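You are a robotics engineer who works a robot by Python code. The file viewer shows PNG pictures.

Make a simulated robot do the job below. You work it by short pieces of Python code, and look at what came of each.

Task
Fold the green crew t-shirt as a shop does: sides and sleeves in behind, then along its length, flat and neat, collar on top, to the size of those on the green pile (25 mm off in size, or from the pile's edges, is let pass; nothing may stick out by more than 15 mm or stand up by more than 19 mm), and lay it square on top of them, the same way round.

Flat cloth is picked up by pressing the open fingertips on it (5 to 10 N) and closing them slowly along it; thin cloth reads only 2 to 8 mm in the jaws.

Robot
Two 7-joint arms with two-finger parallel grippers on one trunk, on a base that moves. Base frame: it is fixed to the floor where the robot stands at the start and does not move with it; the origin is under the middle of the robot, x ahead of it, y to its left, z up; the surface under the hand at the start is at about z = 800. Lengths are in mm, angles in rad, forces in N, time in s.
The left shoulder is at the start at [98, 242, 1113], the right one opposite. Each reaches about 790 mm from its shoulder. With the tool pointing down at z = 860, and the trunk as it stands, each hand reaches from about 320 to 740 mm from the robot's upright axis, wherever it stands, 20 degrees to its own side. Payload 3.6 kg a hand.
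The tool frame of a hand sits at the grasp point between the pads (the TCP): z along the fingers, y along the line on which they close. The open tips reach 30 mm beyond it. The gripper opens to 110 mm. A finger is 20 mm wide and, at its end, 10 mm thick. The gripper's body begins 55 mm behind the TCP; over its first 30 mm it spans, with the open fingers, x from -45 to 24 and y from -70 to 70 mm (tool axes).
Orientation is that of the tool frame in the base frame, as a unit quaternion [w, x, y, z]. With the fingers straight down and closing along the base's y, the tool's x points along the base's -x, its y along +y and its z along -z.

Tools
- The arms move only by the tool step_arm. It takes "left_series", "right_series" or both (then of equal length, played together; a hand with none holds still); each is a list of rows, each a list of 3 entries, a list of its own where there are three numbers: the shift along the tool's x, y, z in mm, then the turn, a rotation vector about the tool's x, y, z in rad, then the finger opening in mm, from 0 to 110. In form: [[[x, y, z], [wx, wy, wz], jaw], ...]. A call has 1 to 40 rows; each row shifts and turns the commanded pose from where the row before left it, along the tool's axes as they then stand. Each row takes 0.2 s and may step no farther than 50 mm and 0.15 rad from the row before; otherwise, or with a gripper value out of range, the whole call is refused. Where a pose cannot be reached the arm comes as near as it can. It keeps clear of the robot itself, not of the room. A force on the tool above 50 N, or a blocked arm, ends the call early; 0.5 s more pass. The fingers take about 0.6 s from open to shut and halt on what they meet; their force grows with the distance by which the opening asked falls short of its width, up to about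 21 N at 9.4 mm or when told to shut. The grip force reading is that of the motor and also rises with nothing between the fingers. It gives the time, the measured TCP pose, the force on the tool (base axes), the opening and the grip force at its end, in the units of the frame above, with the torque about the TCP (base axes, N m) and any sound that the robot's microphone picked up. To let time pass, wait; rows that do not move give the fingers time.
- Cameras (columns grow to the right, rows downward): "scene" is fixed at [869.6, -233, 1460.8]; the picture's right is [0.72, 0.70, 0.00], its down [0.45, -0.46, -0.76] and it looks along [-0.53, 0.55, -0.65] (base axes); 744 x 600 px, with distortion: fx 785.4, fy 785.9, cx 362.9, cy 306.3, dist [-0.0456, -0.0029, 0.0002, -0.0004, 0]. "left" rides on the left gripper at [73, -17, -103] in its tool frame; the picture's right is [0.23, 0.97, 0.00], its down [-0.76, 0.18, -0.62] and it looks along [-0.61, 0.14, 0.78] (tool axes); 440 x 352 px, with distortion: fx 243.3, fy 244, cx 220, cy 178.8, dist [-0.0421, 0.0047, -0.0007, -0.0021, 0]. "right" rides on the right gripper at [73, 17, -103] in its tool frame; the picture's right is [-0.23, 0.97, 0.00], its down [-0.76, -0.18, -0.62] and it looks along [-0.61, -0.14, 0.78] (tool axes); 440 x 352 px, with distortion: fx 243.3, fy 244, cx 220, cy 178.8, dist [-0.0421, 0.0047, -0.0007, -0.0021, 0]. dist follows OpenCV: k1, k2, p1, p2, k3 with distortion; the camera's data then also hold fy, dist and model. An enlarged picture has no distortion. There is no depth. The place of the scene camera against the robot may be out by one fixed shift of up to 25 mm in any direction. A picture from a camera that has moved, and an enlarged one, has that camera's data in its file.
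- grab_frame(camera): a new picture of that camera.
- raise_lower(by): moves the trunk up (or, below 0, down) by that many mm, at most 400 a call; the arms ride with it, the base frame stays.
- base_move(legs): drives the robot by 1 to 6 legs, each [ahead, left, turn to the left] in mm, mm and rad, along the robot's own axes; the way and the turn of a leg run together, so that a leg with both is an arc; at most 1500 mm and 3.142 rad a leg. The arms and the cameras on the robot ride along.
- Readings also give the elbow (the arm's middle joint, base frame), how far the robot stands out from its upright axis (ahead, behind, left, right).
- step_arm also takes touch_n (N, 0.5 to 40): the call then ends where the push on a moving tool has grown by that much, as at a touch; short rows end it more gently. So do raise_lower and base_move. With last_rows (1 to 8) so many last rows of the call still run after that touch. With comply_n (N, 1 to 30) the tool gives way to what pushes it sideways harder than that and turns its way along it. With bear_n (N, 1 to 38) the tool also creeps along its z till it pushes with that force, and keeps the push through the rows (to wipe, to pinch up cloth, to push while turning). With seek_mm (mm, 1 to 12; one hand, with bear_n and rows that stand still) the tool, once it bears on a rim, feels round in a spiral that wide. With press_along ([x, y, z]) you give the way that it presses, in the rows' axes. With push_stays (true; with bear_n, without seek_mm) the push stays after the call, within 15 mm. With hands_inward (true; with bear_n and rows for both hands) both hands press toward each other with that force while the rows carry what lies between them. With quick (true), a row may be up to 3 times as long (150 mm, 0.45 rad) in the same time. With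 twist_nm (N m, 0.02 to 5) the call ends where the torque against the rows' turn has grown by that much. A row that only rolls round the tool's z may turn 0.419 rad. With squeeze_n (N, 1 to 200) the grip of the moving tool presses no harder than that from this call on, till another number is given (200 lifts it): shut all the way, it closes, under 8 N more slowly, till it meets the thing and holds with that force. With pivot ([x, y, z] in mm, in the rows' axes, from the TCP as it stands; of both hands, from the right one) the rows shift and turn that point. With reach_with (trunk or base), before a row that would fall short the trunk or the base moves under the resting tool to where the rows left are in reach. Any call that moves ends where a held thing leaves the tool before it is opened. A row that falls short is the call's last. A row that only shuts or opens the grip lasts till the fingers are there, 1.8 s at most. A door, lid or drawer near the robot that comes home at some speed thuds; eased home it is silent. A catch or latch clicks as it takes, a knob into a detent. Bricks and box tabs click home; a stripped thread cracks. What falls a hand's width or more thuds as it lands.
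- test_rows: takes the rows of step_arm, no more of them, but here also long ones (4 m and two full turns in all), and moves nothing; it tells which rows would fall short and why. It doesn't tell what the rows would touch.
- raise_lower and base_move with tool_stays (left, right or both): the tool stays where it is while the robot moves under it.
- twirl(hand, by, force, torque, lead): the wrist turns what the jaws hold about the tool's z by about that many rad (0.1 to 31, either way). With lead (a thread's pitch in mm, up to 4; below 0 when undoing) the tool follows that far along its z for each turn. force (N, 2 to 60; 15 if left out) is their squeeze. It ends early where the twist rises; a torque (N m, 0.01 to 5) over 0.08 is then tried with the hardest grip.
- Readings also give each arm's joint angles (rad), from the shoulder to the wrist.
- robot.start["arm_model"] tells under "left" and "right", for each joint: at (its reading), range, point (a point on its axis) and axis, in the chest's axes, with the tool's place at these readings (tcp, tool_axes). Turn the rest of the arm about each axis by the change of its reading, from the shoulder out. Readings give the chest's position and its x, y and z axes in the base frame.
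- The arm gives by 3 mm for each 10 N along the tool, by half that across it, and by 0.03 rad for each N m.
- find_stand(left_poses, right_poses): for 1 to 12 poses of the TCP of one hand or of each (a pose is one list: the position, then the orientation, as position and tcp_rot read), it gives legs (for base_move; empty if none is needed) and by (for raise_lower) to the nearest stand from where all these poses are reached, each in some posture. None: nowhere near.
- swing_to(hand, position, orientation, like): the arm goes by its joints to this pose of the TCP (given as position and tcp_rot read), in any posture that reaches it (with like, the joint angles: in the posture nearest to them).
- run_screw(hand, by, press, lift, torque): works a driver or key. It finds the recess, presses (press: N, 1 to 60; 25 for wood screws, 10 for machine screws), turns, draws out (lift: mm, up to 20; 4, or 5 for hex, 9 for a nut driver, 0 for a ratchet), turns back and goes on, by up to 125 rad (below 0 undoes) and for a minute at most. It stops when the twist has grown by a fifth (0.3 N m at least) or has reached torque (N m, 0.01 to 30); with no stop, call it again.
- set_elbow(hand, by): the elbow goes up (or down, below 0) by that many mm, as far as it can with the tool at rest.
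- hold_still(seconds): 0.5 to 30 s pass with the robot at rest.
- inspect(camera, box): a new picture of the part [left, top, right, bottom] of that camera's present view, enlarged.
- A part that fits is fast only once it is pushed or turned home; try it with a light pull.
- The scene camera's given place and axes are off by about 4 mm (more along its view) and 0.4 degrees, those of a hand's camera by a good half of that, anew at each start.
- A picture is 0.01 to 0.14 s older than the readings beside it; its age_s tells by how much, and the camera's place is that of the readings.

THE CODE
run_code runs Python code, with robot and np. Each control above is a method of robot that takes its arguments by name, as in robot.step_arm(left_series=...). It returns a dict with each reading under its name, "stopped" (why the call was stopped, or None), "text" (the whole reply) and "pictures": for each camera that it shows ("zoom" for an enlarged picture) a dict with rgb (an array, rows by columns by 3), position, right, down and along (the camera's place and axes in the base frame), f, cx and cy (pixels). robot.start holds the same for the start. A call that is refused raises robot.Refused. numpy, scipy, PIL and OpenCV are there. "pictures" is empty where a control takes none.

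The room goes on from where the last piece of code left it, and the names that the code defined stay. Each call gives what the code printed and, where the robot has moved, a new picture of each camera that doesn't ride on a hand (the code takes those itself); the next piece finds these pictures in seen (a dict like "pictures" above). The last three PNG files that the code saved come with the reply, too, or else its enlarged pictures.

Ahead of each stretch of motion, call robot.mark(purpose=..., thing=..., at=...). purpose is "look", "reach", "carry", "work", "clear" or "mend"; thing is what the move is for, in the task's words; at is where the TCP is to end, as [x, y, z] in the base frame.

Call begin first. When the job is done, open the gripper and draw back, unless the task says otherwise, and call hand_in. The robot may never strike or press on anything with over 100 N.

Request:
begin()

```text
The code runs in /workdir/runs/start0.
time: 0.0
left_position: [457.5, 344.6, 1124.0]
left_tcp_rot: [0.002, -0.001, 1.0, -0.002]
left_ft_force: [0.0, 0.0, 0.0]
left_ft_torque: [0.0, 0.0, 0.0]
left_width: 109.9
left_grip_force: 0.1
left_joint angles: [2.506, 1.077, -1.838, 1.777, 2.859, -2.361, 1.599]
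left_elbow: [233.0, 503.1, 1221.0]
right_position: [411.6, -40.9, 1093.1]
right_tcp_rot: [-0.004, 0.003, 1.0, 0.0]
right_ft_force: [0.0, 0.0, 0.0]
right_ft_torque: [0.0, 0.0, 0.0]
right_width: 109.9
right_grip_force: 0.0
right_joint angles: [2.285, 0.363, -1.571, 1.84, -1.717, 1.977, -2.299]
right_elbow: [362.9, -324.8, 1257.1]
trunk travel left (down, up): [-230.0, 533.0]
robot x, y, heading: [-1.1, 1.0, 0.001]
stands out: [510.0, 270.0, 570.0, 380.0]
chest position: [78.7, 0.2, 1117.3]
chest axes: [[0.9761, 0.0, -0.2174], [0.0, 1.0, -0.0001], [0.2174, 0.0001, 0.9761]]
at 0 s; pictures: scene
```

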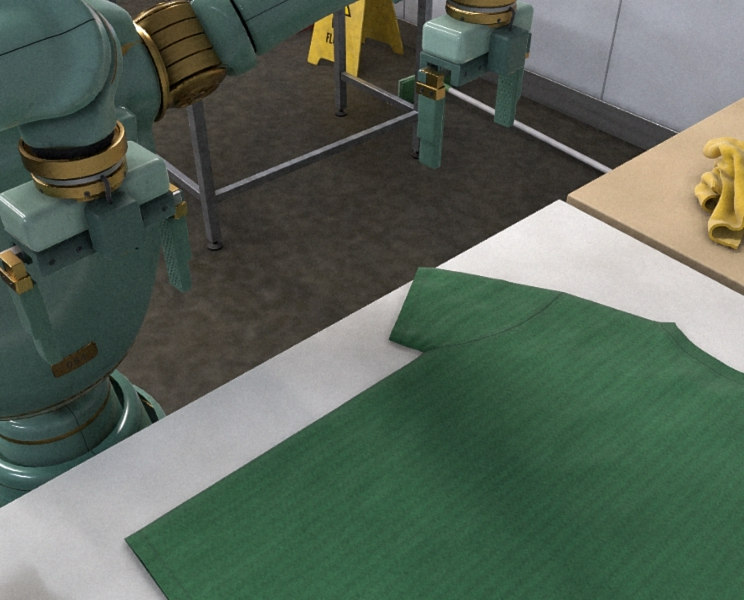

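```python
from PIL import Image
import cv2
print(robot.start.keys())
print(robot.start['arm_model'])
P={}
for c in ['left','right','scene']:
    r=robot.grab_frame(camera=c)
    p=r['pictures'][c]; P[c]=p
    print(c,{k:v for k,v in p.items() if k!='rgb'})
    Image.fromarray(p['rgb']).resize((p['rgb'].shape[1]*2,p['rgb'].shape[0]*2),Image.LANCZOS).save(f'{c}.png')
```

```text
dict_keys(['stopped', 'text', 'time', 'left_position', 'left_tcp_rot', 'left_ft_force', 'left_ft_torque', 'left_width', 'left_grip_force', 'left_joint angles', 'left_elbow', 'right_position', 'right_tcp_rot', 'right_ft_force', 'right_ft_torque', 'right_width', 'right_grip_force', 'right_joint angles', 'right_elbow', 'trunk travel left (down, up)', 'robot x, y, heading', 'stands out', 'chest position', 'chest axes', 'pictures', 'arm_model'])
{'left': {'at': [2.50577, 1.07757, -1.83766, 1.77622, 2.8592, -2.36195, 1.5989], 'range': [[-1.15192, 2.96706], [-0.40143, 2.56563], [-2.56563, 2.56563], [0.03491, 2.51327], [-2.86234, 2.86234], [-2.86234, 2.86234], [-3.00197, 3.00197]], 'point': [[19.3, 173.5, 0.2], [19.3, 241.6, 0.2], [45.6, 324.0, 35.9], [127.8, 503.0, 134.5], [199.4, 467.7, 189.0], [325.6, 345.0, 274.8], [337.8, 344.8, 221.2]], 'axis': [[0.0, -1.0, -0.0001], [-0.805, -0.0001, 0.5933], [-0.2809, -0.8808, -0.3812], [0.6387, 0.125, -0.7593], [-0.6441, 0.6268, -0.4386], [-0.9549, 0.024, 0.2961], [-0.2213, 0.0033, 0.9752]], 'slides': [False, False, False, False, False, False, False], 'tcp': [367.6, 344.3, 89.6], 'tool_axes': [[-0.9752, -0.0023, -0.2213], [-0.0015, 1.0, -0.0037], [0.2213, -0.0033, -0.9752]]}, 'right': {'at': [2.28516, 0.36268, -1.57045, 1.8387, -1.7174, 1.97659, -2.29877], 'range': [[-1.15192, 2.96706], [-0.40143, 2.56563], [-2.56563, 2.56563], [0.03491, 2.51327], [-2.86234, 2.86234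], [-2.86234, 2.86234], [-3.00197, 3.00197]], 'point': [[19.3, -173.8, 0.1], [19.3, -241.9, 0.1], [85.4, -275.1, 57.5], [247.4, -325.3, 198.1], [275.9, -236.3, 222.9], [289.8, -41.4, 235.1], [301.3, -41.4, 181.4]], 'axis': [[0.0, -1.0, -0.0001], [0.6556, 0.0001, -0.7551], [0.706, -0.3549, 0.6129], [-0.6557, -0.0004, 0.755], [0.0712, 0.9955, 0.0624], [-0.5253, 0.5791, -0.6235], [0.2088, 0.0003, -0.978]], 'slides': [False, False, False, False, False, False, False], 'tcp': [329.5, -41.3, 49.3], 'tool_axes': [[-0.9779, 0.0044, -0.2088], [0.0042, 1.0, 0.0012], [0.2088, 0.0003, -0.978]]}}
left {'position': array([ 383.5,  328.4, 1226.3]), 'right': array([-0.2289,  0.9734, -0.0041]), 'down': array([0.7594, 0.1812, 0.625 ]), 'along': array([ 0.6091,  0.14  , -0.7807]), 'f': 243.3, 'cx': 220.0, 'cy': 178.8, 'fy': 244.0, 'dist': array([-0.0421,  0.0047, -0.0007, -0.0021,  0.    ]), 'model': 'radial', 'age_s': 0.024}
right {'position': array([ 339.9,  -23.3, 1197.3]), 'right': array([ 0.2318,  0.9727, -0.0021]), 'down': array([ 0.7666, -0.1813,  0.6159]), 'along': array([ 0.5988, -0.1443, -0.7878]), 'f': 243.3, 'cx': 220.0, 'cy': 178.8, 'fy': 244.0, 'dist': array([-0.0421,  0.0047, -0.0007, -0.0021,  0.    ]), 'model': 'radial', 'age_s': 0.035}
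scene {'position': array([ 869.6, -233. , 1460.8]), 'right': array([0.7185, 0.6956, 0.    ]), 'down': array([ 0.4487, -0.4635, -0.7641]), 'along': array([-0.5315,  0.549 , -0.6451]), 'f': 785.4, 'cx': 362.9, 'cy': 306.3, 'fy': 785.9, 'dist': array([-0.0456, -0.0029,  0.0002, -0.0004,  0.    ]), 'model': 'radial', 'age_s': 0.122}
at 0 s; pictures: left.png, right.png, scene.png
```

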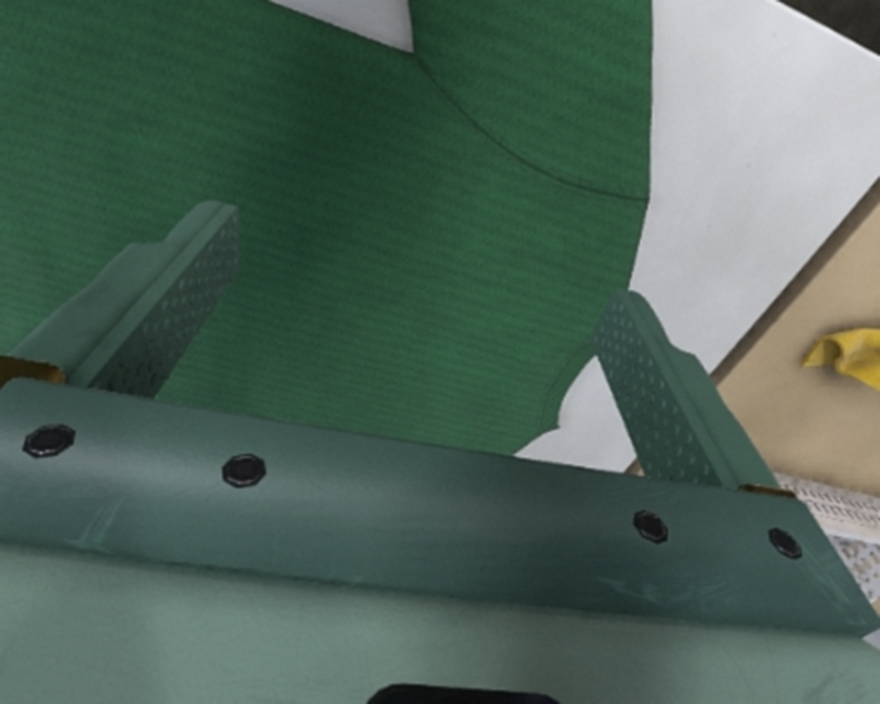

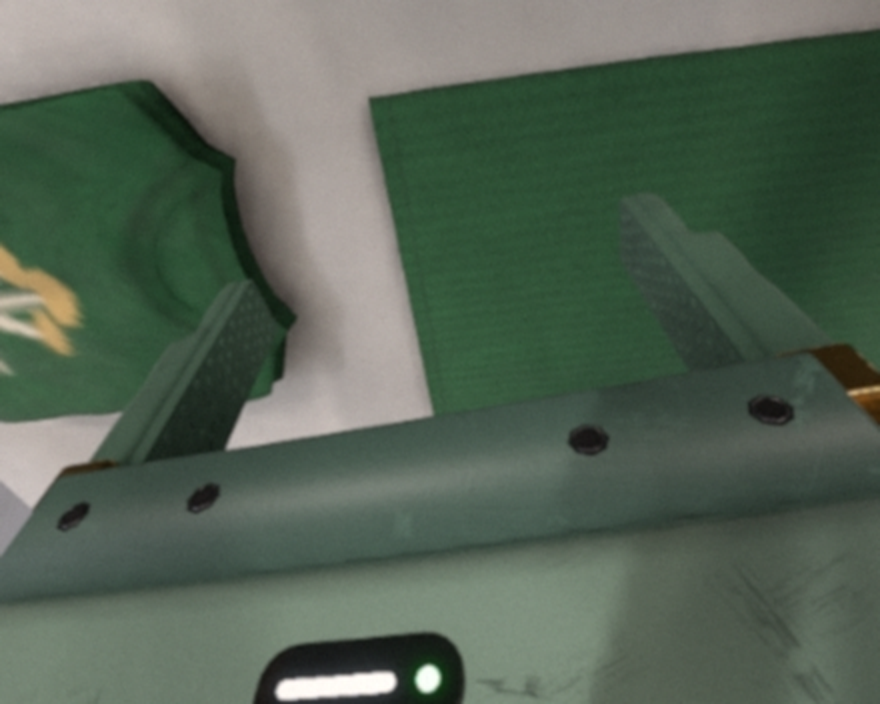

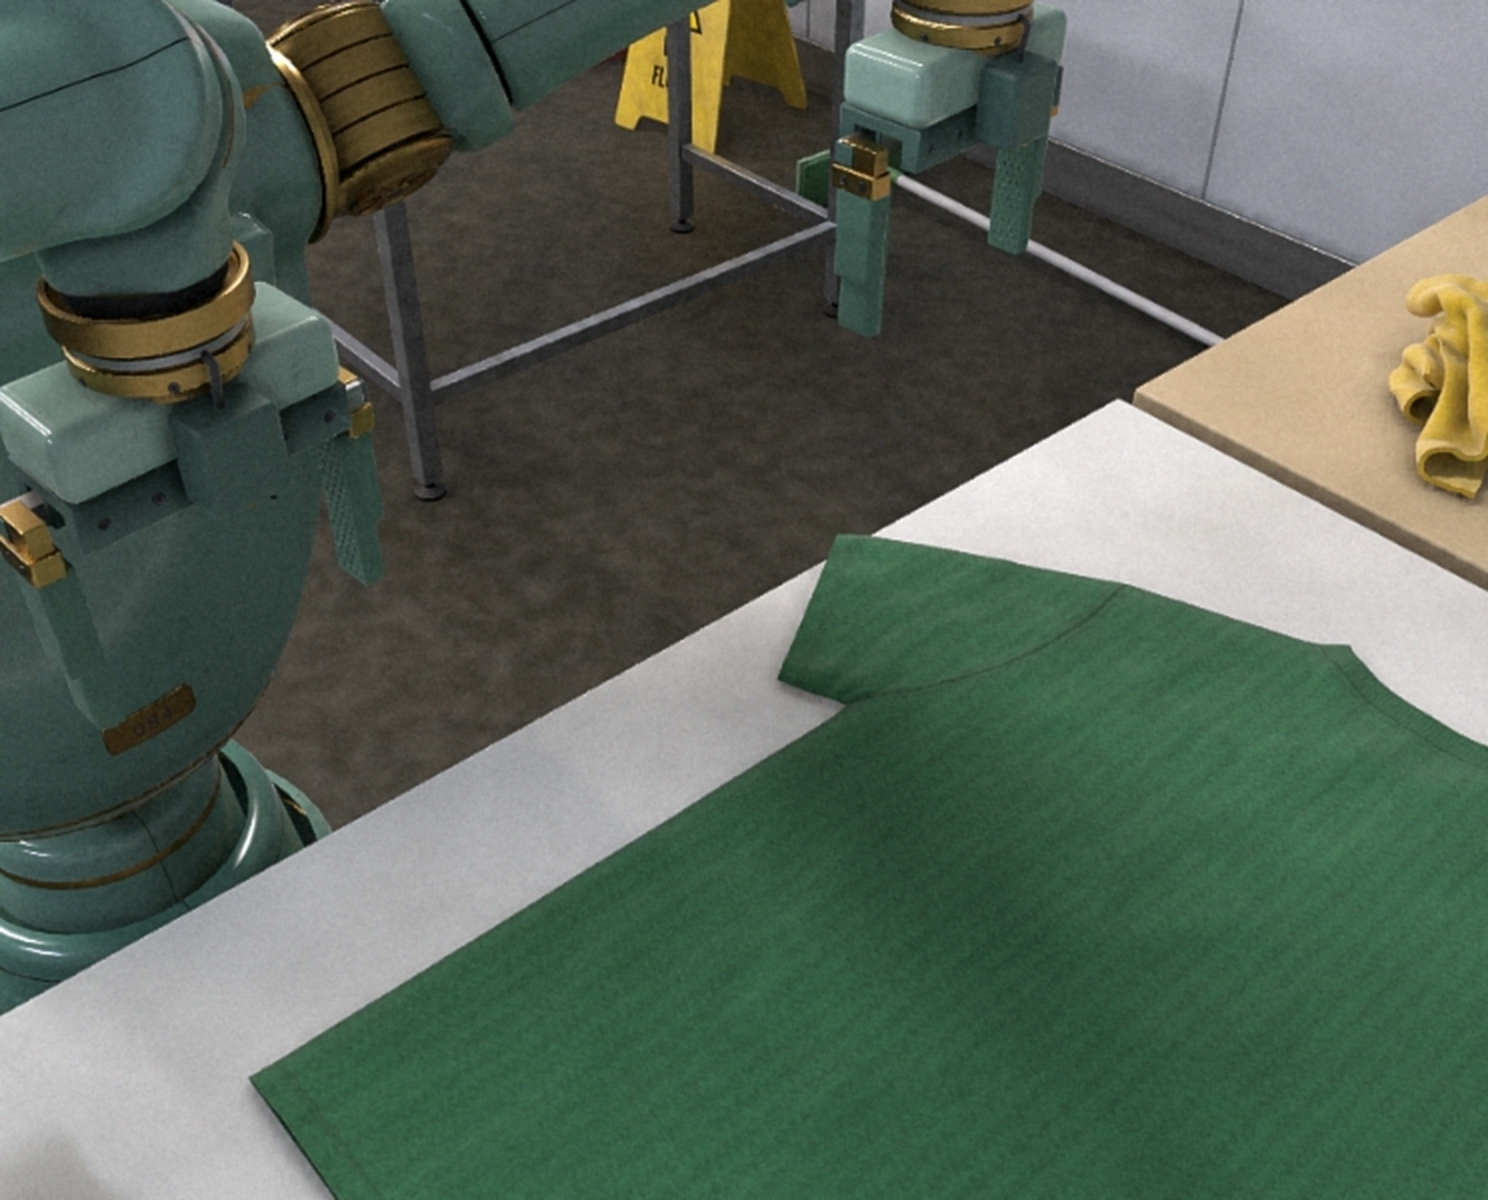

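```python
from scipy.spatial.transform import Rotation as Rot
from PIL import ImageDraw
def camR(p): 
    R=np.array([p['right'],p['down'],p['along']],float)
    U,_,V=np.linalg.svd(R); return U@V
def Kd(p):
    K=np.array([[p['f'],0,p['cx']],[0,p.get('fy',p['f']),p['cy']],[0,0,1.]])
    d=np.array(p.get('dist',np.zeros(5)) if p.get('dist',None) is not None else np.zeros(5),float)
    return K,d
def ray(p,uv):
    K,d=Kd(p)
    n=cv2.undistortPoints(np.array(uv,float).reshape(-1,1,2),K,d).reshape(-1,2)
    v=np.c_[n,np.ones(len(n))]@camR(p)
    return v/np.linalg.norm(v,axis=1,keepdims=True)
def bp(p,uv,z=800):
    v=ray(p,uv); o=np.array(p['position'],float)
    return o+v*((z-o[2])/v[:,2:3])
def proj(p,X):
    K,d=Kd(p); X=np.array(X,float).reshape(-1,3)
    c=(X-np.array(p['position']))@camR(p).T
    x=c[:,0]/c[:,2]; y=c[:,1]/c[:,2]; r2=x*x+y*y
    f=1+d[0]*r2+d[1]*r2**2+d[4]*r2**3
    xd=x*f+2*d[2]*x*y+d[3]*(r2+2*x*x); yd=y*f+d[2]*(r2+2*y*y)+2*d[3]*x*y
    uv=np.c_[K[0,0]*xd+K[0,2],K[1,1]*yd+K[1,2]]
    uv[(c[:,2]<=1)|(r2>3)]=-1e4
    return uv
def ortho(p,xr=(200,1100),yr=(-700,800),z=800,s=1.0,grid=100,gain=1.0):
    # up = +x, left = +y
    xs=np.arange(xr[1],xr[0],-1/s); ys=np.arange(yr[1],yr[0],-1/s)
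    X,Y=np.meshgrid(xs,ys,indexing='ij')
    uv=proj(p,np.c_[X.ravel(),Y.ravel(),np.full(X.size,z)]).astype(np.float32)
    im=cv2.remap(p['rgb'],uv[:,0].reshape(X.shape),uv[:,1].reshape(X.shape),cv2.INTER_CUBIC)
    im=np.clip(im.astype(float)*gain,0,255).astype(np.uint8)
    return addgrid(im,xr,yr,s,grid) if grid else im
def addgrid(im,xr,yr,s,grid):
    I=Image.fromarray(im); D=ImageDraw.Draw(I,'RGBA')
    for x in np.arange(np.ceil(xr[0]/grid)*grid,xr[1]+1,grid):
        r=(xr[1]-x)*s; D.line([(0,r),(I.width,r)],fill=(255,255,0,70)); D.text((2,r+1),f'x{x:.0f}',fill=(255,60,60,255))
    for y in np.arange(np.ceil(yr[0]/grid)*grid,yr[1]+1,grid):
        c=(yr[1]-y)*s; D.line([(c,0),(c,I.height)],fill=(255,255,0,70)); D.text((c+2,2),f'y{y:.0f}',fill=(255,60,60,255))
    return np.array(I)
def save(im,n): Image.fromarray(im).save(n)
for c in P: save(ortho(P[c]),f'o_{c}.png')
print(bp(P['scene'],np.array([[250,1078],[846,706],[779,679],[836,536],[1127,585],[1322,645],[1350,646],[1118,400],[0,1015]])/2))
print(bp(P['left'],np.array([[413,52],[648,200],[558,428]])/2))
print(bp(P['right'],np.array([[370,98],[433,413],[148,82],[235,160],[296,318],[270,393]])/2))
```

```text
[[ 402.72474421  -82.9213192   800.        ]
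 [ 439.15735933  316.94659694  800.        ]
 [ 393.36014902  306.42716302  800.        ]
 [ 322.84916245  441.45070929  800.        ]
 [ 497.91612025  536.36865722  800.        ]
 [ 622.1431375   572.12102636  800.        ]
 [ 635.70834354  583.88079384  800.        ]
 [ 366.30338383  726.87237002  800.        ]
 [ 280.78912614 -152.02089798  800.        ]]
[[433.85951982 317.82770509 800.        ]
 [496.4006647  545.70764479 800.        ]
 [792.72780144 577.3459629  800.        ]]
[[ 394.20705305  -89.96230335  800.        ]
 [ 717.69701875 -122.33510393  800.        ]
 [ 344.53437614 -244.50260779  800.        ]
 [ 411.10265942 -208.37644435  800.        ]
 [ 561.8612208  -221.66741258  800.        ]
 [ 646.89389488 -290.16613425  800.        ]]
at 0 s; pictures: o_left.png, o_right.png, o_scene.png
```

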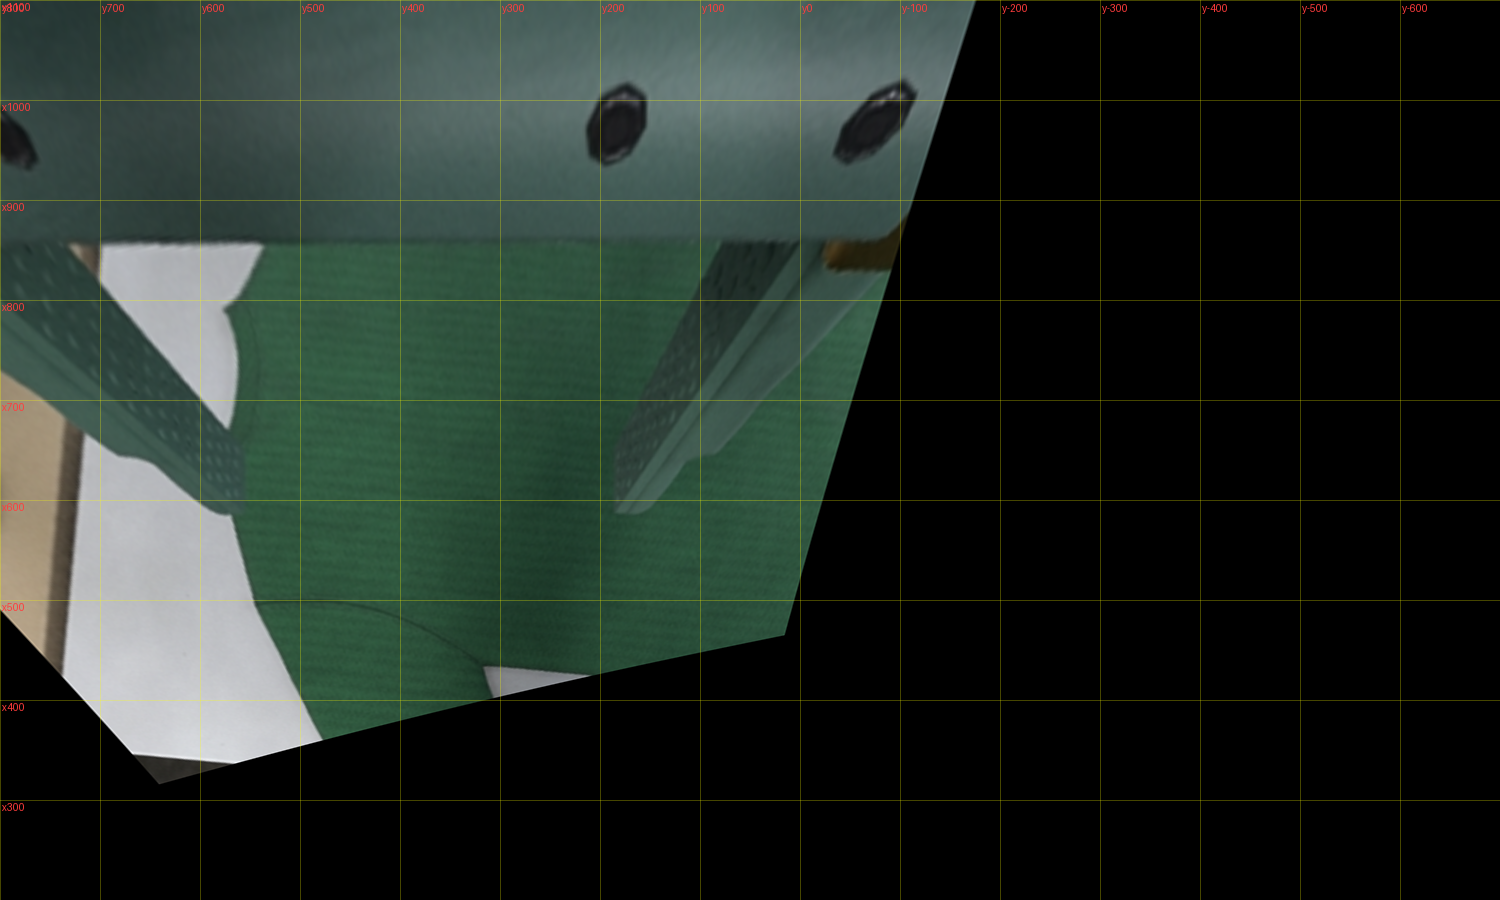

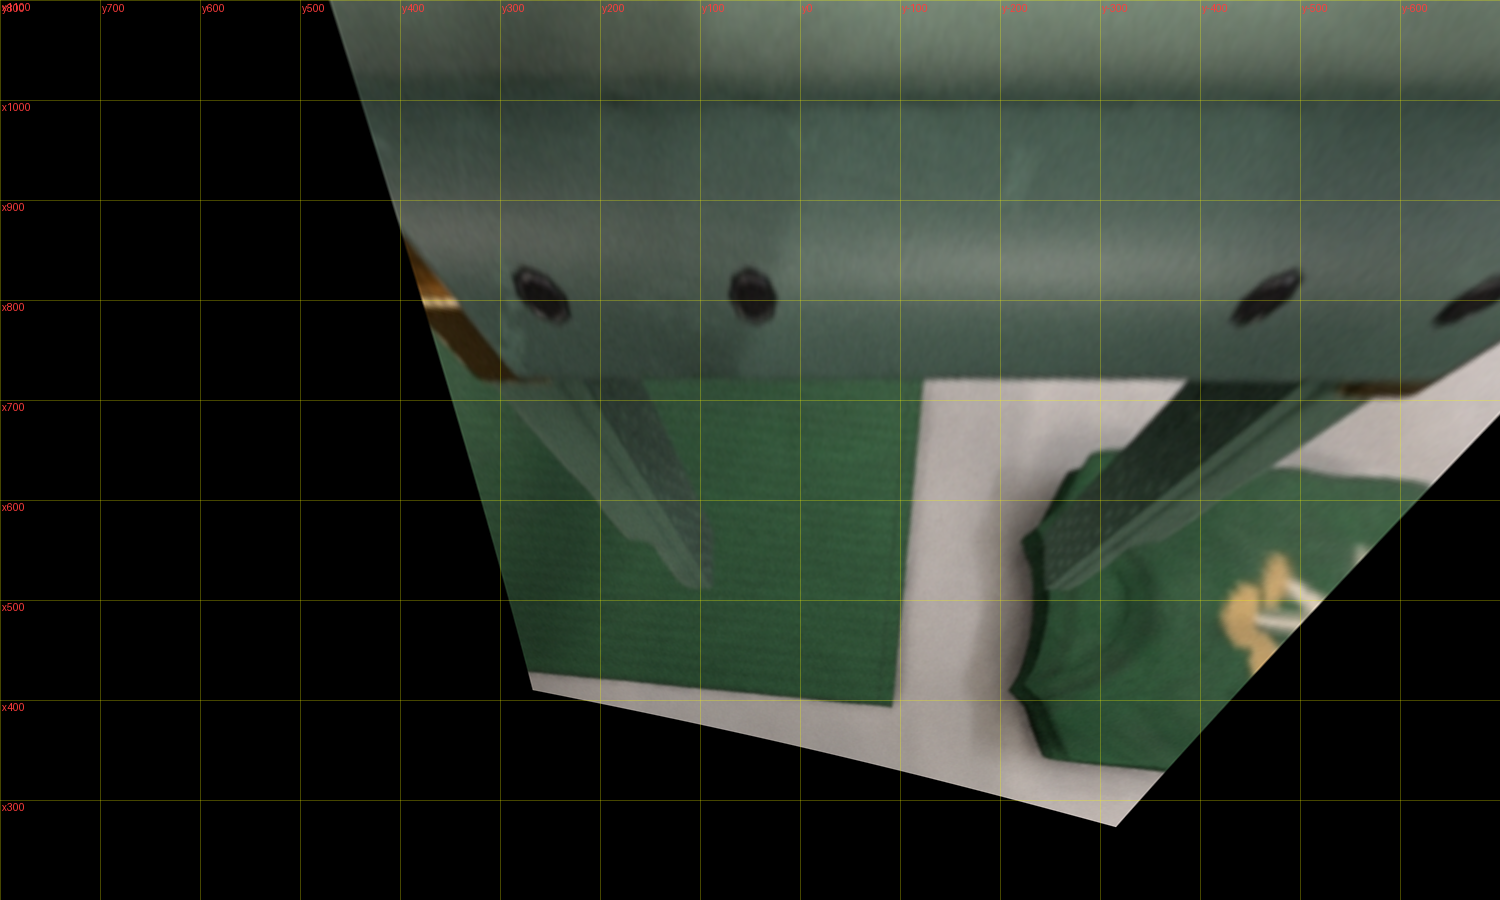

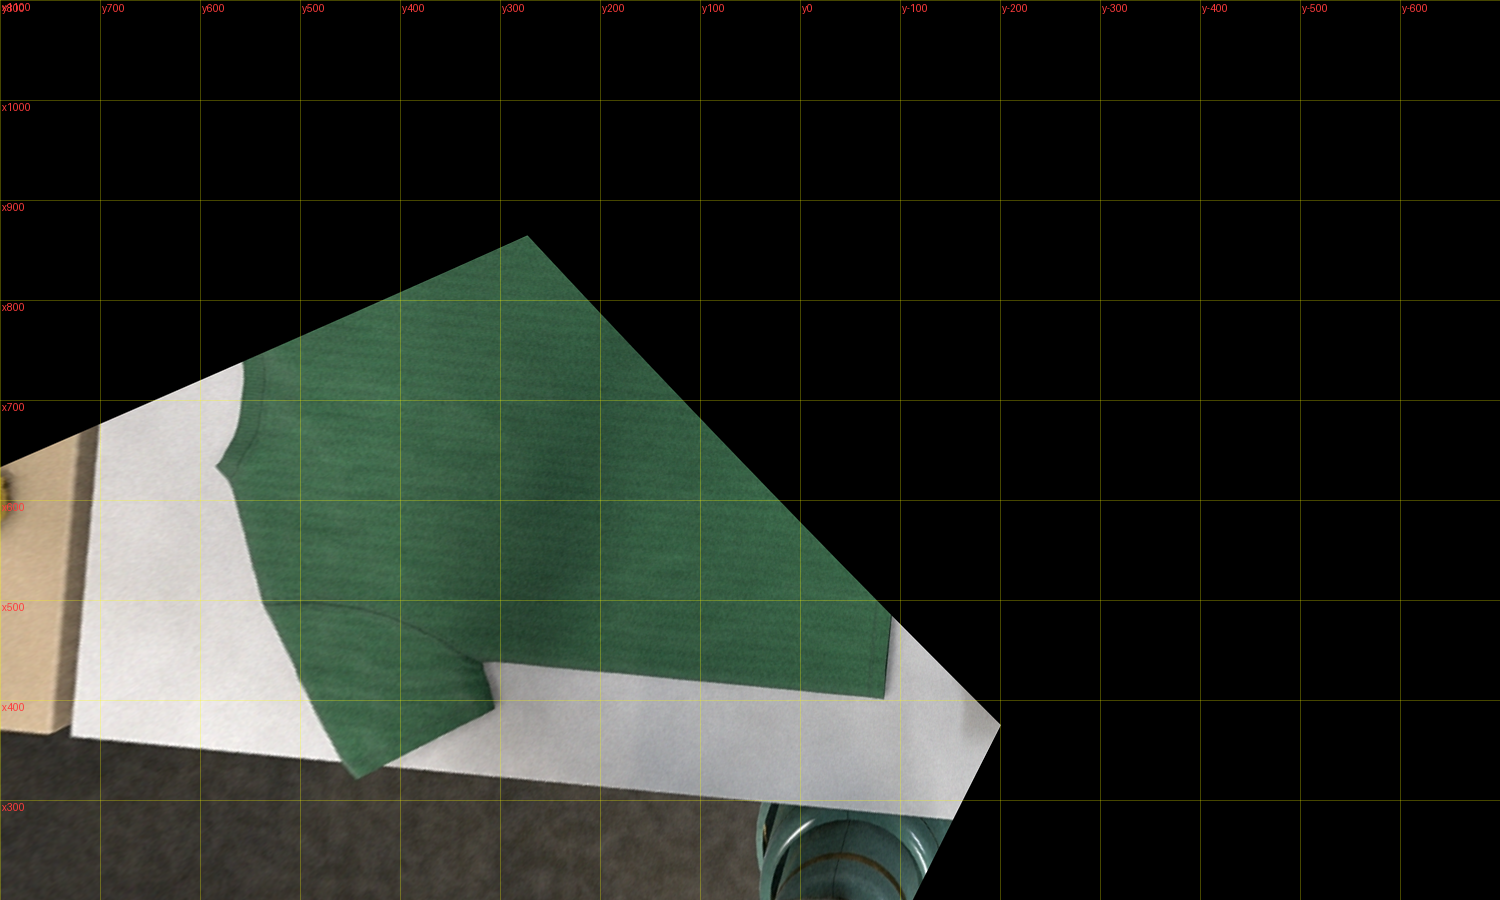

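```python
def q2R(q): return Rot.from_quat([q[1],q[2],q[3],q[0]])
def R2q(R):
    q=R.as_quat(); return [float(q[3]),float(q[0]),float(q[1]),float(q[2])]
DOWN=q2R([0,0,1,0])
def ori(yaw=0,tilt=0,roll=0):
    # yaw about base z (deg); tilt>0: fingers point forward (about the closing axis); roll about tool x
    return Rot.from_euler('z',yaw,degrees=True)*Rot.from_euler('y',-tilt,degrees=True)*Rot.from_euler('x',roll,degrees=True)*DOWN
print(ori(0,30).apply([0,0,1]))
for tilt in [0,20,40,55]:
  for L,Rr in [((1060,350,830),(890,-120,830)),((930,450,830),(890,-120,830)),((370,380,830),(410,-70,830))]:
    try:
        r=robot.find_stand(left_poses=[list(L)+R2q(ori(-5.5,tilt))],right_poses=[list(Rr)+R2q(ori(-5.5,tilt))])
        print(tilt,L,Rr,r['text'])
    except Exception as e: print(tilt,e)
z=robot.inspect(camera='scene',box=[0,330,250,560])
```

```text
[ 0.5        0.        -0.8660254]
0 (1060, 350, 830) (890, -120, 830) legs: None
by: None
0 (930, 450, 830) (890, -120, 830) legs: None
by: None
0 (370, 380, 830) (410, -70, 830) legs: []
by: 0.0
20 (1060, 350, 830) (890, -120, 830) legs: None
by: None
20 (930, 450, 830) (890, -120, 830) legs: None
by: None
20 (370, 380, 830) (410, -70, 830) legs: []
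by: 0.0
40 (1060, 350, 830) (890, -120, 830) legs: None
by: None
40 (930, 450, 830) (890, -120, 830) legs: [[225.0, 225.0, 0.0]]
by: 100.0
40 (370, 380, 830) (410, -70, 830) legs: []
by: 0.0
55 (1060, 350, 830) (890, -120, 830) legs: None
by: None
55 (930, 450, 830) (890, -120, 830) legs: [[150.0, 150.0, 0.0]]
by: 0.0
55 (370, 380, 830) (410, -70, 830) legs: []
by: 0.0
at 0 s; pictures: scene, 017_zoom.png
```

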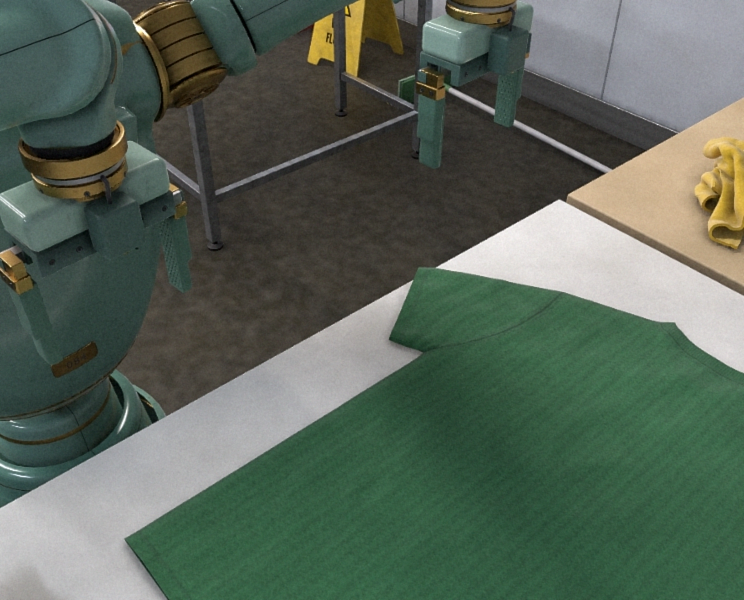

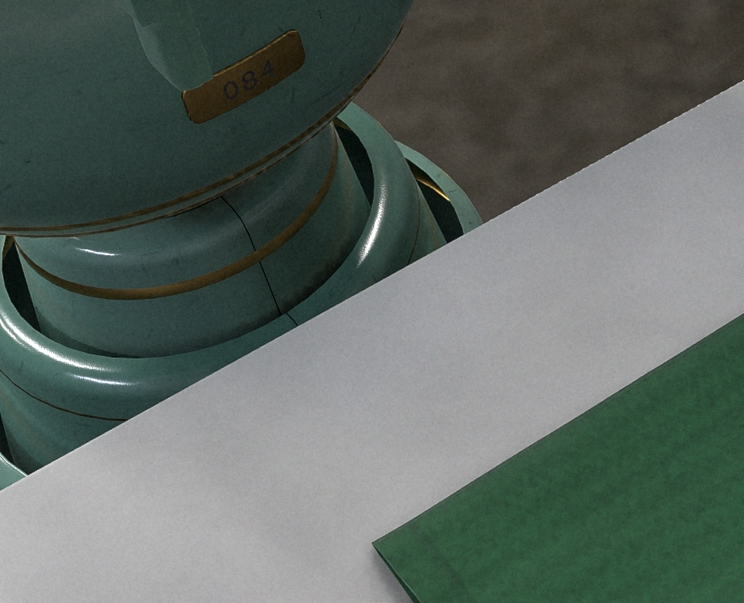

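```python
from scipy.spatial.transform import Slerp
from scipy.interpolate import CubicSpline, PchipInterpolator
S=dict(robot.start)
JAW={'left':110.,'right':110.}
def upd(r):
    for k,v in r.items():
        if k not in('pictures',): S[k]=v
    return r
def pose(h): return np.array(S[h+'_position'],float), q2R(S[h+'_tcp_rot'])
def show(r=None):
    for h in ['left','right']:
        p,R=pose(h)
        print(h,p,'z-ax',np.round(R.apply([0,0,1]),2),'y-ax',np.round(R.apply([0,1,0]),2),'F',S[h+'_ft_force'],'w',S[h+'_width'],'g',S[h+'_grip_force'],'q',S[h+'_joint angles'],'elb',S[h+'_elbow'])
    print('t',S['time'],'stopped',S['stopped'],'base',S['robot x, y, heading'],'chest',S['chest position'],S['chest axes'][0],'out',S['stands out'])
def torows(h,poses,start=None):
    p,R=start or pose(h); rows=[]
    for (p2,R2,j) in poses:
        d=R.inv().apply(np.array(p2)-p); w=(R.inv()*R2).as_rotvec()
        rows.append([[float(x) for x in d],[float(x) for x in w],float(np.clip(j,0,110))]); p,R=np.array(p2,float),R2
    return rows
def ease(n,a=0.25):
    t=np.linspace(0,1,n*20+1); v=np.clip(np.minimum(t,1-t)/a,0,1)*0.8+0.2
    s=np.r_[0,np.cumsum((v[1:]+v[:-1])/2)]; return (s/s[-1])[20::20]
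def path(h,wps,n,start=None,j0=None,T=None):
    # wps: list of (pos,R,jaw); smooth curve through them
    p,R=start or pose(h)
    Ps=np.array([p]+[np.array(w[0],float) for w in wps]); Rs=[R]+[w[1] for w in wps]; Js=[JAW[h] if j0 is None else j0]+[w[2] for w in wps]
    if T is None:
        d=[max(np.linalg.norm(Ps[i+1]-Ps[i]),330*(Rs[i].inv()*Rs[i+1]).magnitude(),1e-3) for i in range(len(wps))]
        T=np.r_[0,np.cumsum(d)]
    T=np.array(T,float)/T[-1]
    f=PchipInterpolator(T,Ps); sl=Slerp(T,Rot.concatenate(Rs))
    return [(f(s),sl(min(s,1.0)),float(np.interp(s,T,Js))) for s in ease(n)]
def okrows(rows,v=48,w=0.145): return all(np.linalg.norm(r[0])<=v and np.linalg.norm(r[1])<=w for r in rows)
def plan(L=None,R=None,v=45,w=0.14,nmin=2,T=None):
    for n in range(nmin,120):
        a={}
        if L: a['left_series']=torows('left',path('left',L,n,T=T))
        if R: a['right_series']=torows('right',path('right',R,n,T=T))
        if all(okrows(x,v,w) for x in a.values()): return a
def run(a,**kw):
    r=upd(robot.step_arm(**a,**kw))
    for h in ['left','right']:
        if h+'_series' in a: JAW[h]=a[h+'_series'][-1][2]
    return r
def test(a):
    r=robot.test_rows(**a); print(r['text']); return r
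def grab(c):
    return robot.grab_frame(camera=c)['pictures'][c]
def big(p,n,s=2,gain=1.0): Image.fromarray(np.clip(p['rgb']*gain,0,255).astype(np.uint8)).resize((p['rgb'].shape[1]*s,p['rgb'].shape[0]*s),Image.LANCZOS).save(n)
# enlarged picture of the pile from where the hand stands now
Z0=robot.inspect(camera='right',box=[0,20,250,220])['pictures']['zoom']
print({k:v for k,v in Z0.items() if k!='rgb'},Z0['rgb'].shape)
a=plan(R=[((385,-375,1180),ori(-5.5,0),110)])
test(a)
```

```text
{'position': array([ 339.9,  -23.3, 1197.3]), 'right': array([ 0.2318,  0.9727, -0.0021]), 'down': array([ 0.7666, -0.1813,  0.6159]), 'along': array([ 0.5988, -0.1443, -0.7878]), 'f': 410.6, 'cx': 387.3, 'cy': 278.9, 'age_s': 0.035} (351, 440, 3)
right hand would fall short: row 8, 9, 10 (row 8: joint 1, 7 at its end (1 is at the shoulder); short by 31.0 mm and 0.0 rad; another posture of the arm reaches the last pose; with reach_with the robot looks for a place from which the rows are in reach)
at 0 s; pictures: scene, 019_zoom.png
```

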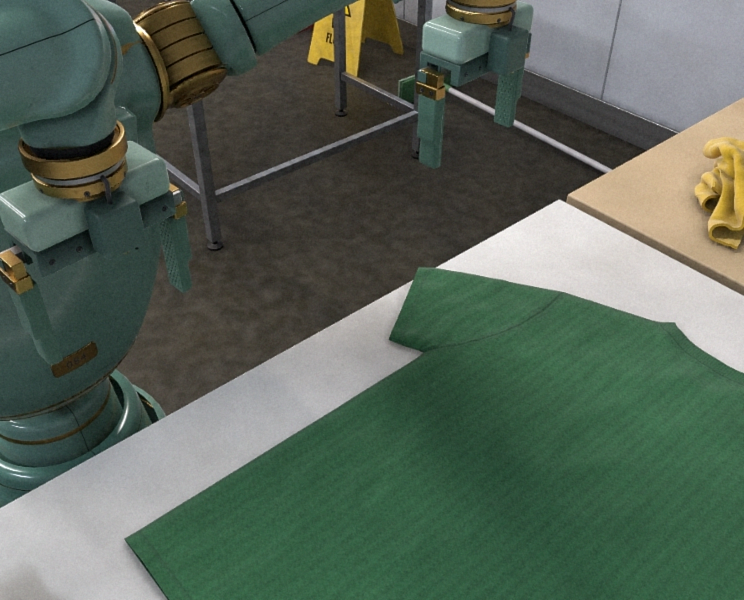

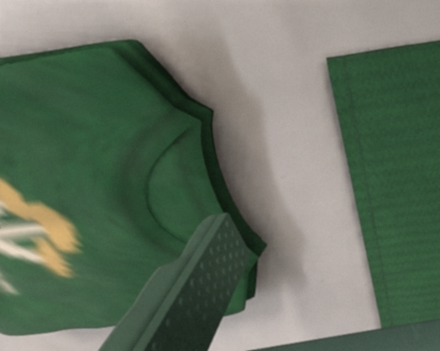

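```python
from scipy.optimize import least_squares
AM=robot.start['arm_model']
def chest(): return np.array(S['chest position'],float), np.array(S['chest axes'],float).T
def rod(a,t):
    K=np.array([[0,-a[2],a[1]],[a[2],0,-a[0]],[-a[1],a[0],0]]); return np.eye(3)+np.sin(t)*K+(1-np.cos(t))*K@K
MM={h:dict(at=np.array(AM[h]['at']),pt=np.array(AM[h]['point']),ax=np.array(AM[h]['axis'])/np.linalg.norm(AM[h]['axis'],axis=1,keepdims=True),tcp=np.array(AM[h]['tcp']),Rt=np.array(AM[h]['tool_axes']).T,rg=np.array(AM[h]['range'])) for h in AM}
def fk(h,q,ch=None,full=False):
    m=MM[h]; t,R=ch or chest(); pts=[];axs=[]
    for i in range(7):
        pts.append(R@m['pt'][i]+t); axs.append(R@m['ax'][i])
        Ri=rod(m['ax'][i],q[i]-m['at'][i]); t=t+R@(m['pt'][i]-Ri@m['pt'][i]); R=R@Ri
    p=R@m['tcp']+t; Rr=R@m['Rt']
    return (p,Rr,np.array(pts),np.array(axs)) if full else (p,Rr)
def ik(h,p,R,q0,ch=None,it=60,center=0.02):
    m=MM[h]; q=np.array(q0,float); Rm=R.as_matrix(); lo,hi=m['rg'][:,0]+0.02,m['rg'][:,1]-0.02
    q=np.clip(q,lo,hi)
    for k in range(it):
        pp,RR,pts,axs=fk(h,q,ch,True)
        e=np.r_[(np.array(p)-pp)/300,Rot.from_matrix(Rm@RR.T).as_rotvec()]
        J=np.vstack([np.cross(axs,pp-pts).T/300,axs.T])
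        free=np.ones(7,bool)
        for _ in range(3):
            Jf=J*free; Jp=Jf.T@np.linalg.inv(Jf@Jf.T+1e-3*np.eye(6))
            g=-((q-(lo+hi)/2)/((hi-lo)/2))**7*center*(k<it-10)*5
            dq=Jp@e+(np.eye(7)-Jp@Jf)@(g*free)
            bad=((q+dq>hi)&(q>=hi-1e-6))|((q+dq<lo)&(q<=lo+1e-6))
            if not (bad&free).any(): break
            free&=~bad
        dq*=min(1,0.3/max(np.abs(dq).max(),1e-9)); q=np.clip(q+dq,lo,hi)
    pp,RR=fk(h,q,ch)
    return q,np.linalg.norm(pp-p),Rot.from_matrix(Rm@RR.T).magnitude()
for h in ['left','right']: print(fk(h,S[h+'_joint angles'])[0],S[h+'_position'])
for tgt in [((385,-330,1150),ori(-5.5,0)),((385,-300,1150),ori(-15,0)),((385,-250,1150),ori(-25,0)),((385,-375,1150),ori(10,0)),((385,-375,1120),ori(0,0)),((400,-200,1150),ori(-35,0)),((385,-375,1150),ori(0,10))]:
    print(tgt[0],np.round(ik('right',tgt[0],tgt[1],S['right_joint angles'])[0],2)); test(plan(R=[(tgt[0],tgt[1],110)]))
```

```text
[ 456.92885577  344.13860088 1124.75567967] [457.5, 344.6, 1124.0]
[ 410.69587811  -41.35622292 1093.44666373] [411.6, -40.9, 1093.1]
(385, -330, 1150) [ 2.95  1.11 -2.18  2.03 -1.76  2.23 -2.98]
right hand would fall short: row 9 (row 9: joint 1, 7 at its end (1 is at the shoulder); short by 15.0 mm and 0.0 rad; another posture of the arm reaches the last pose; with reach_with the robot looks for a place from which the rows are in reach)
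(385, -300, 1150) [ 2.67  1.1  -1.83  2.01 -1.89  2.4  -2.83]
every row is in reach
(385, -250, 1150) [ 2.56  0.98 -1.69  2.03 -1.8   2.32 -2.45]
every row is in reach
(385, -375, 1150) [ 2.95  1.15 -2.2   2.15 -1.76  2.09 -2.98]
right hand would fall short: row 7, 8, 9, 10 (row 7: joint 1, 7 at its end (1 is at the shoulder); short by 22.0 mm and 0.017 rad; another posture of the arm reaches the last pose; with reach_with the robot looks for a place from which the rows are in reach)
(385, -375, 1120) [ 2.95  1.2  -2.26  2.12 -1.83  2.14 -2.98]
right hand would fall short: row 8, 9, 10 (row 8: joint 1, 7 at its end (1 is at the shoulder); short by 18.0 mm and 0.0 rad; another posture of the arm reaches the last pose; with reach_with the robot looks for a place from which the rows are in reach)
(400, -200, 1150) [ 2.49  0.82 -1.65  1.97 -1.75  2.23 -2.13]
every row is in reach
(385, -375, 1150) [ 2.95  1.26 -2.11  2.14 -1.92  2.17 -2.98]
right hand would fall short: row 8, 9, 10 (row 8: joint 1, 7 at its end (1 is at the shoulder); short by 12.0 mm and 0.0 rad; another posture of the arm reaches the last pose; with reach_with the robot looks for a place from which the rows are in reach)
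at 0 s; pictures: scene
```

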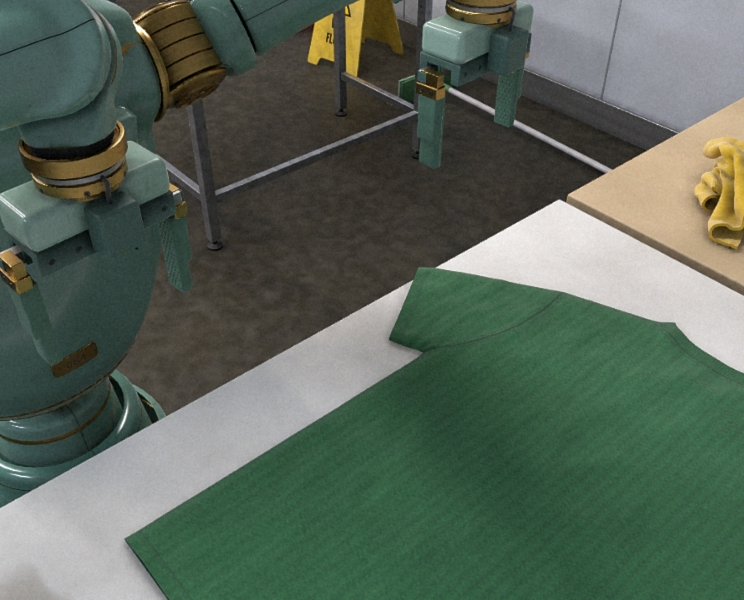

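```python
robot.mark(purpose='look',thing='green pile',at=[380,-305,1150])
a=plan(R=[((380,-305,1150),ori(-17,0),110)])
test(a); r=run(a); show()
P1=grab('right'); big(P1,'a.png')
Z1=robot.inspect(camera='right',box=[60,0,360,240])['pictures']['zoom']; big(Z1,'b.png')
save(ortho(P1,(250,750),(-700,-50),z=828,s=2,grid=50),'c.png')
```

```text
every row is in reach
left [ 457.   344.4 1124.1] z-ax [ 0. -0. -1.] y-ax [-0.  1. -0.] F [0.1, -0.2, -0.2] w 109.9 g 0.0 q [2.506, 1.079, -1.838, 1.777, 2.859, -2.361, 1.599] elb [233.1, 503.1, 1219.9]
right [ 380.  -305.7 1149.7] z-ax [-0.  0. -1.] y-ax [0.29 0.96 0.  ] F [0.0, 0.0, -0.2] w 109.9 g 0.1 q [2.67, 1.122, -1.817, 2.025, -1.911, 2.431, -2.822] elb [204.8, -511.0, 1232.9]
t 2.0 stopped None base [-1.1, 1.0, 0.001] chest [78.5, -0.2, 1117.3] [0.9761, 0.0001, -0.2172] out [510.0, 270.0, 570.0, 580.0]
at 2 s; pictures: scene, a.png, b.png, c.png
```

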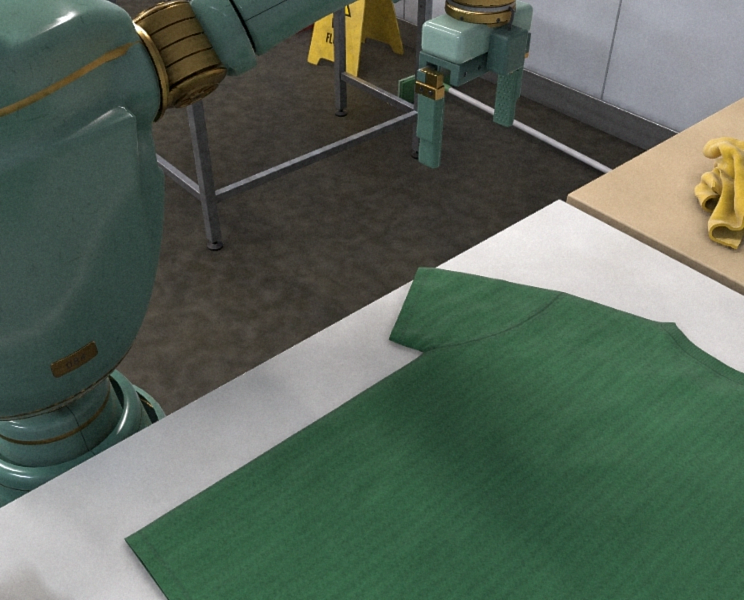

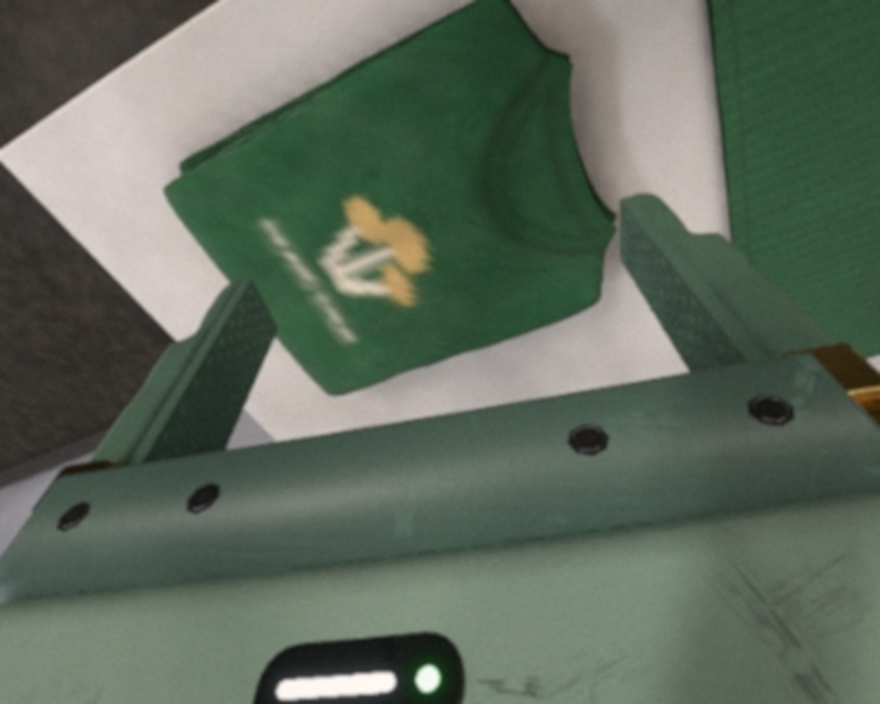

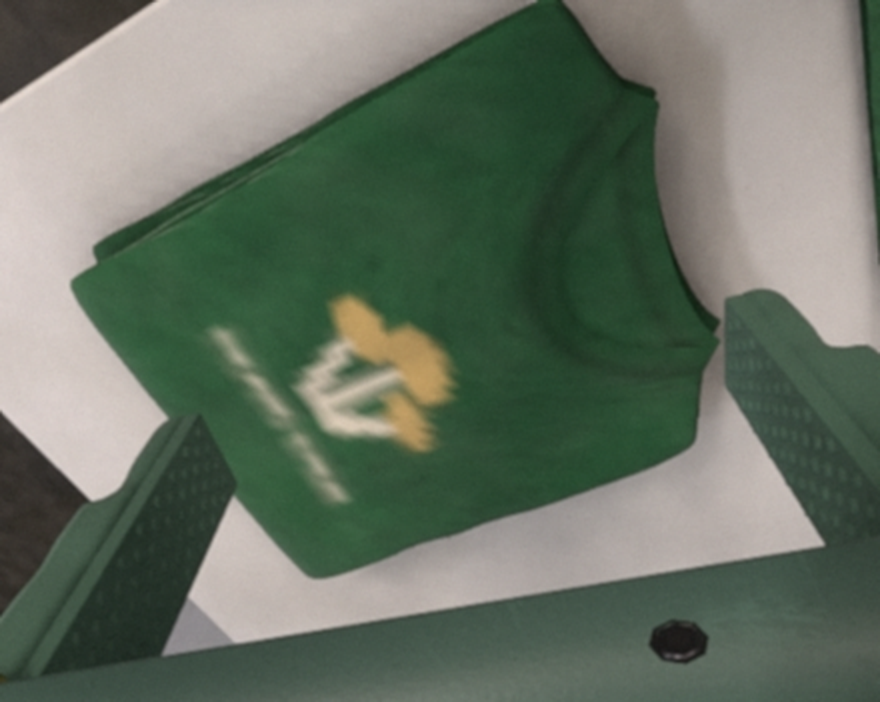

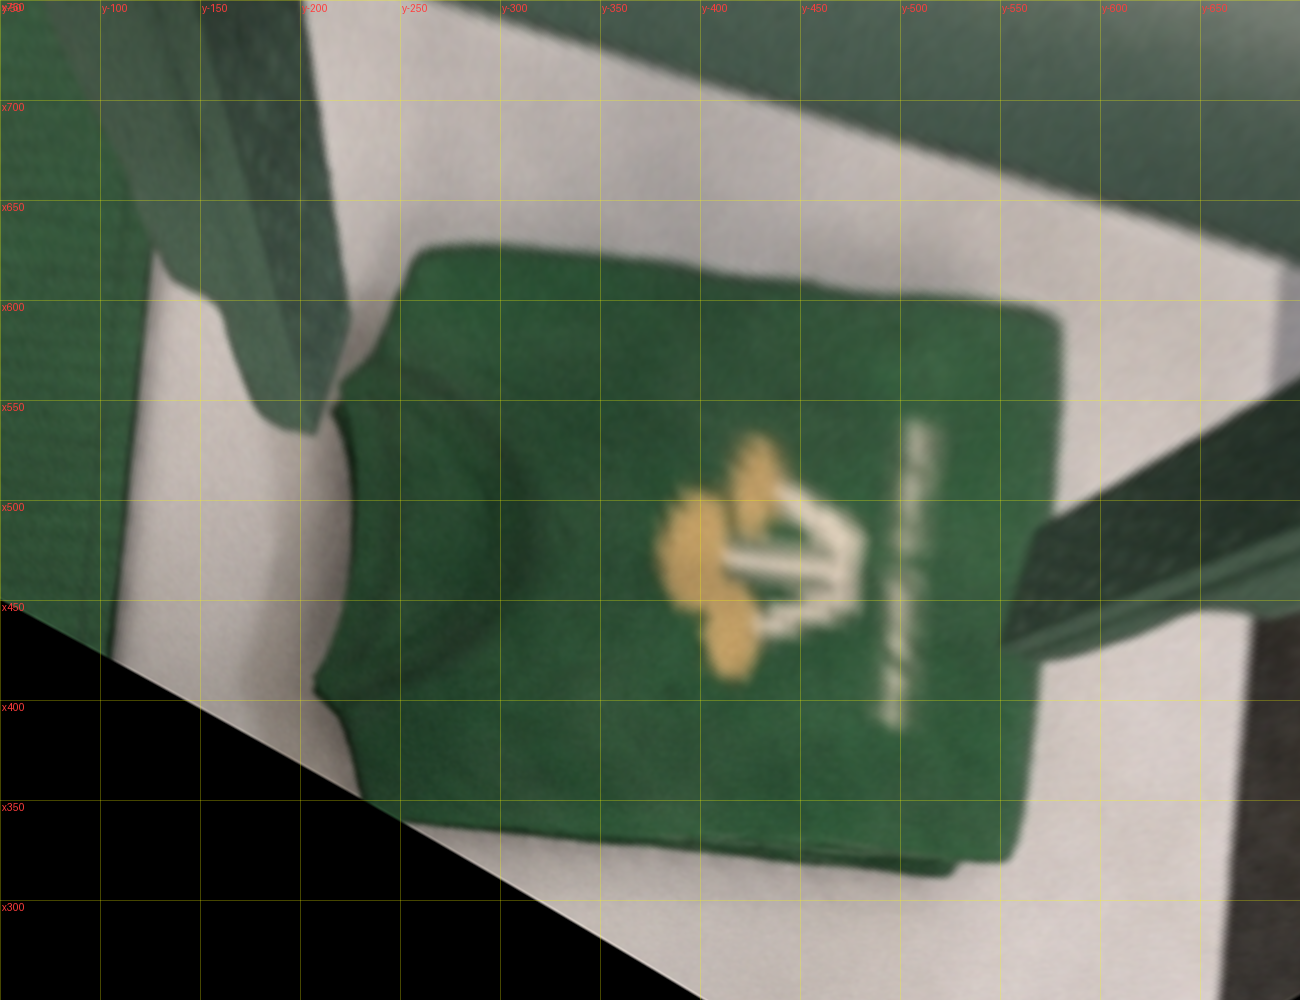

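```python
def ncc(pa,pb,xr,yr,zs):
    out=[]
    for z in zs:
        A=ortho(pa,xr,yr,z,1,0).astype(float);B=ortho(pb,xr,yr,z,1,0).astype(float)
        m=(A.sum(2)>5)&(B.sum(2)>5); m=cv2.erode(m.astype(np.uint8),np.ones((5,5)))>0
        a=A[...,0][m];b=B[...,0][m]; out.append(np.corrcoef(a,b)[0,1])
    return zs[int(np.argmax(out))],round(max(out),3)
zs=np.arange(780,880,1.)
print('logo',ncc(Z0,Z1,(420,540),(-460,-360),zs), ncc(P['right'],P1,(420,540),(-460,-360),zs))
print('hem',ncc(P['right'],P1,(440,600),(-150,-70),zs))
# table frame: u away from robot, v to the left (toward the collar)
TH=np.radians(-5.5)
eu=np.array([np.cos(TH),np.sin(TH),0]); ev=np.array([-np.sin(TH),np.cos(TH),0])
def W(u,v,z=800): return eu*u+ev*v+np.array([0,0,z])
def UV(X): X=np.array(X,float); return np.round(np.stack([X@eu,X@ev,X[...,2]],-1),1)
def orthoT(p,ur,vr,z=800,s=1.0,grid=50,gain=1.0):
    us=np.arange(ur[1],ur[0],-1/s); vs=np.arange(vr[1],vr[0],-1/s)
    U,V=np.meshgrid(us,vs,indexing='ij')
    X=U.ravel()[:,None]*eu+V.ravel()[:,None]*ev+np.array([0,0,z])
    uv=proj(p,X).astype(np.float32)
    im=cv2.remap(p['rgb'],uv[:,0].reshape(U.shape),uv[:,1].reshape(U.shape),cv2.INTER_CUBIC)
    im=np.clip(im.astype(float)*gain,0,255).astype(np.uint8)
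    return addgrid(im,ur,vr,s,grid) if grid else im
zp=ncc(Z0,Z1,(420,540),(-460,-360),zs)[0]
save(orthoT(Z1,(300,750),(-600,-50),zp,2,gain=1.4),'a.png')
save(orthoT(Z0,(300,750),(-600,-50),zp,2,gain=1.4),'b.png')
save(orthoT(seen['scene'],(250,900),(-150,750),800,1.5),'c.png')
```

```text
logo (np.float64(848.0), np.float64(0.991)) (np.float64(848.0), np.float64(0.992))
hem (np.float64(798.0), np.float64(0.997))
at 2 s; pictures: a.png, b.png, c.png
```

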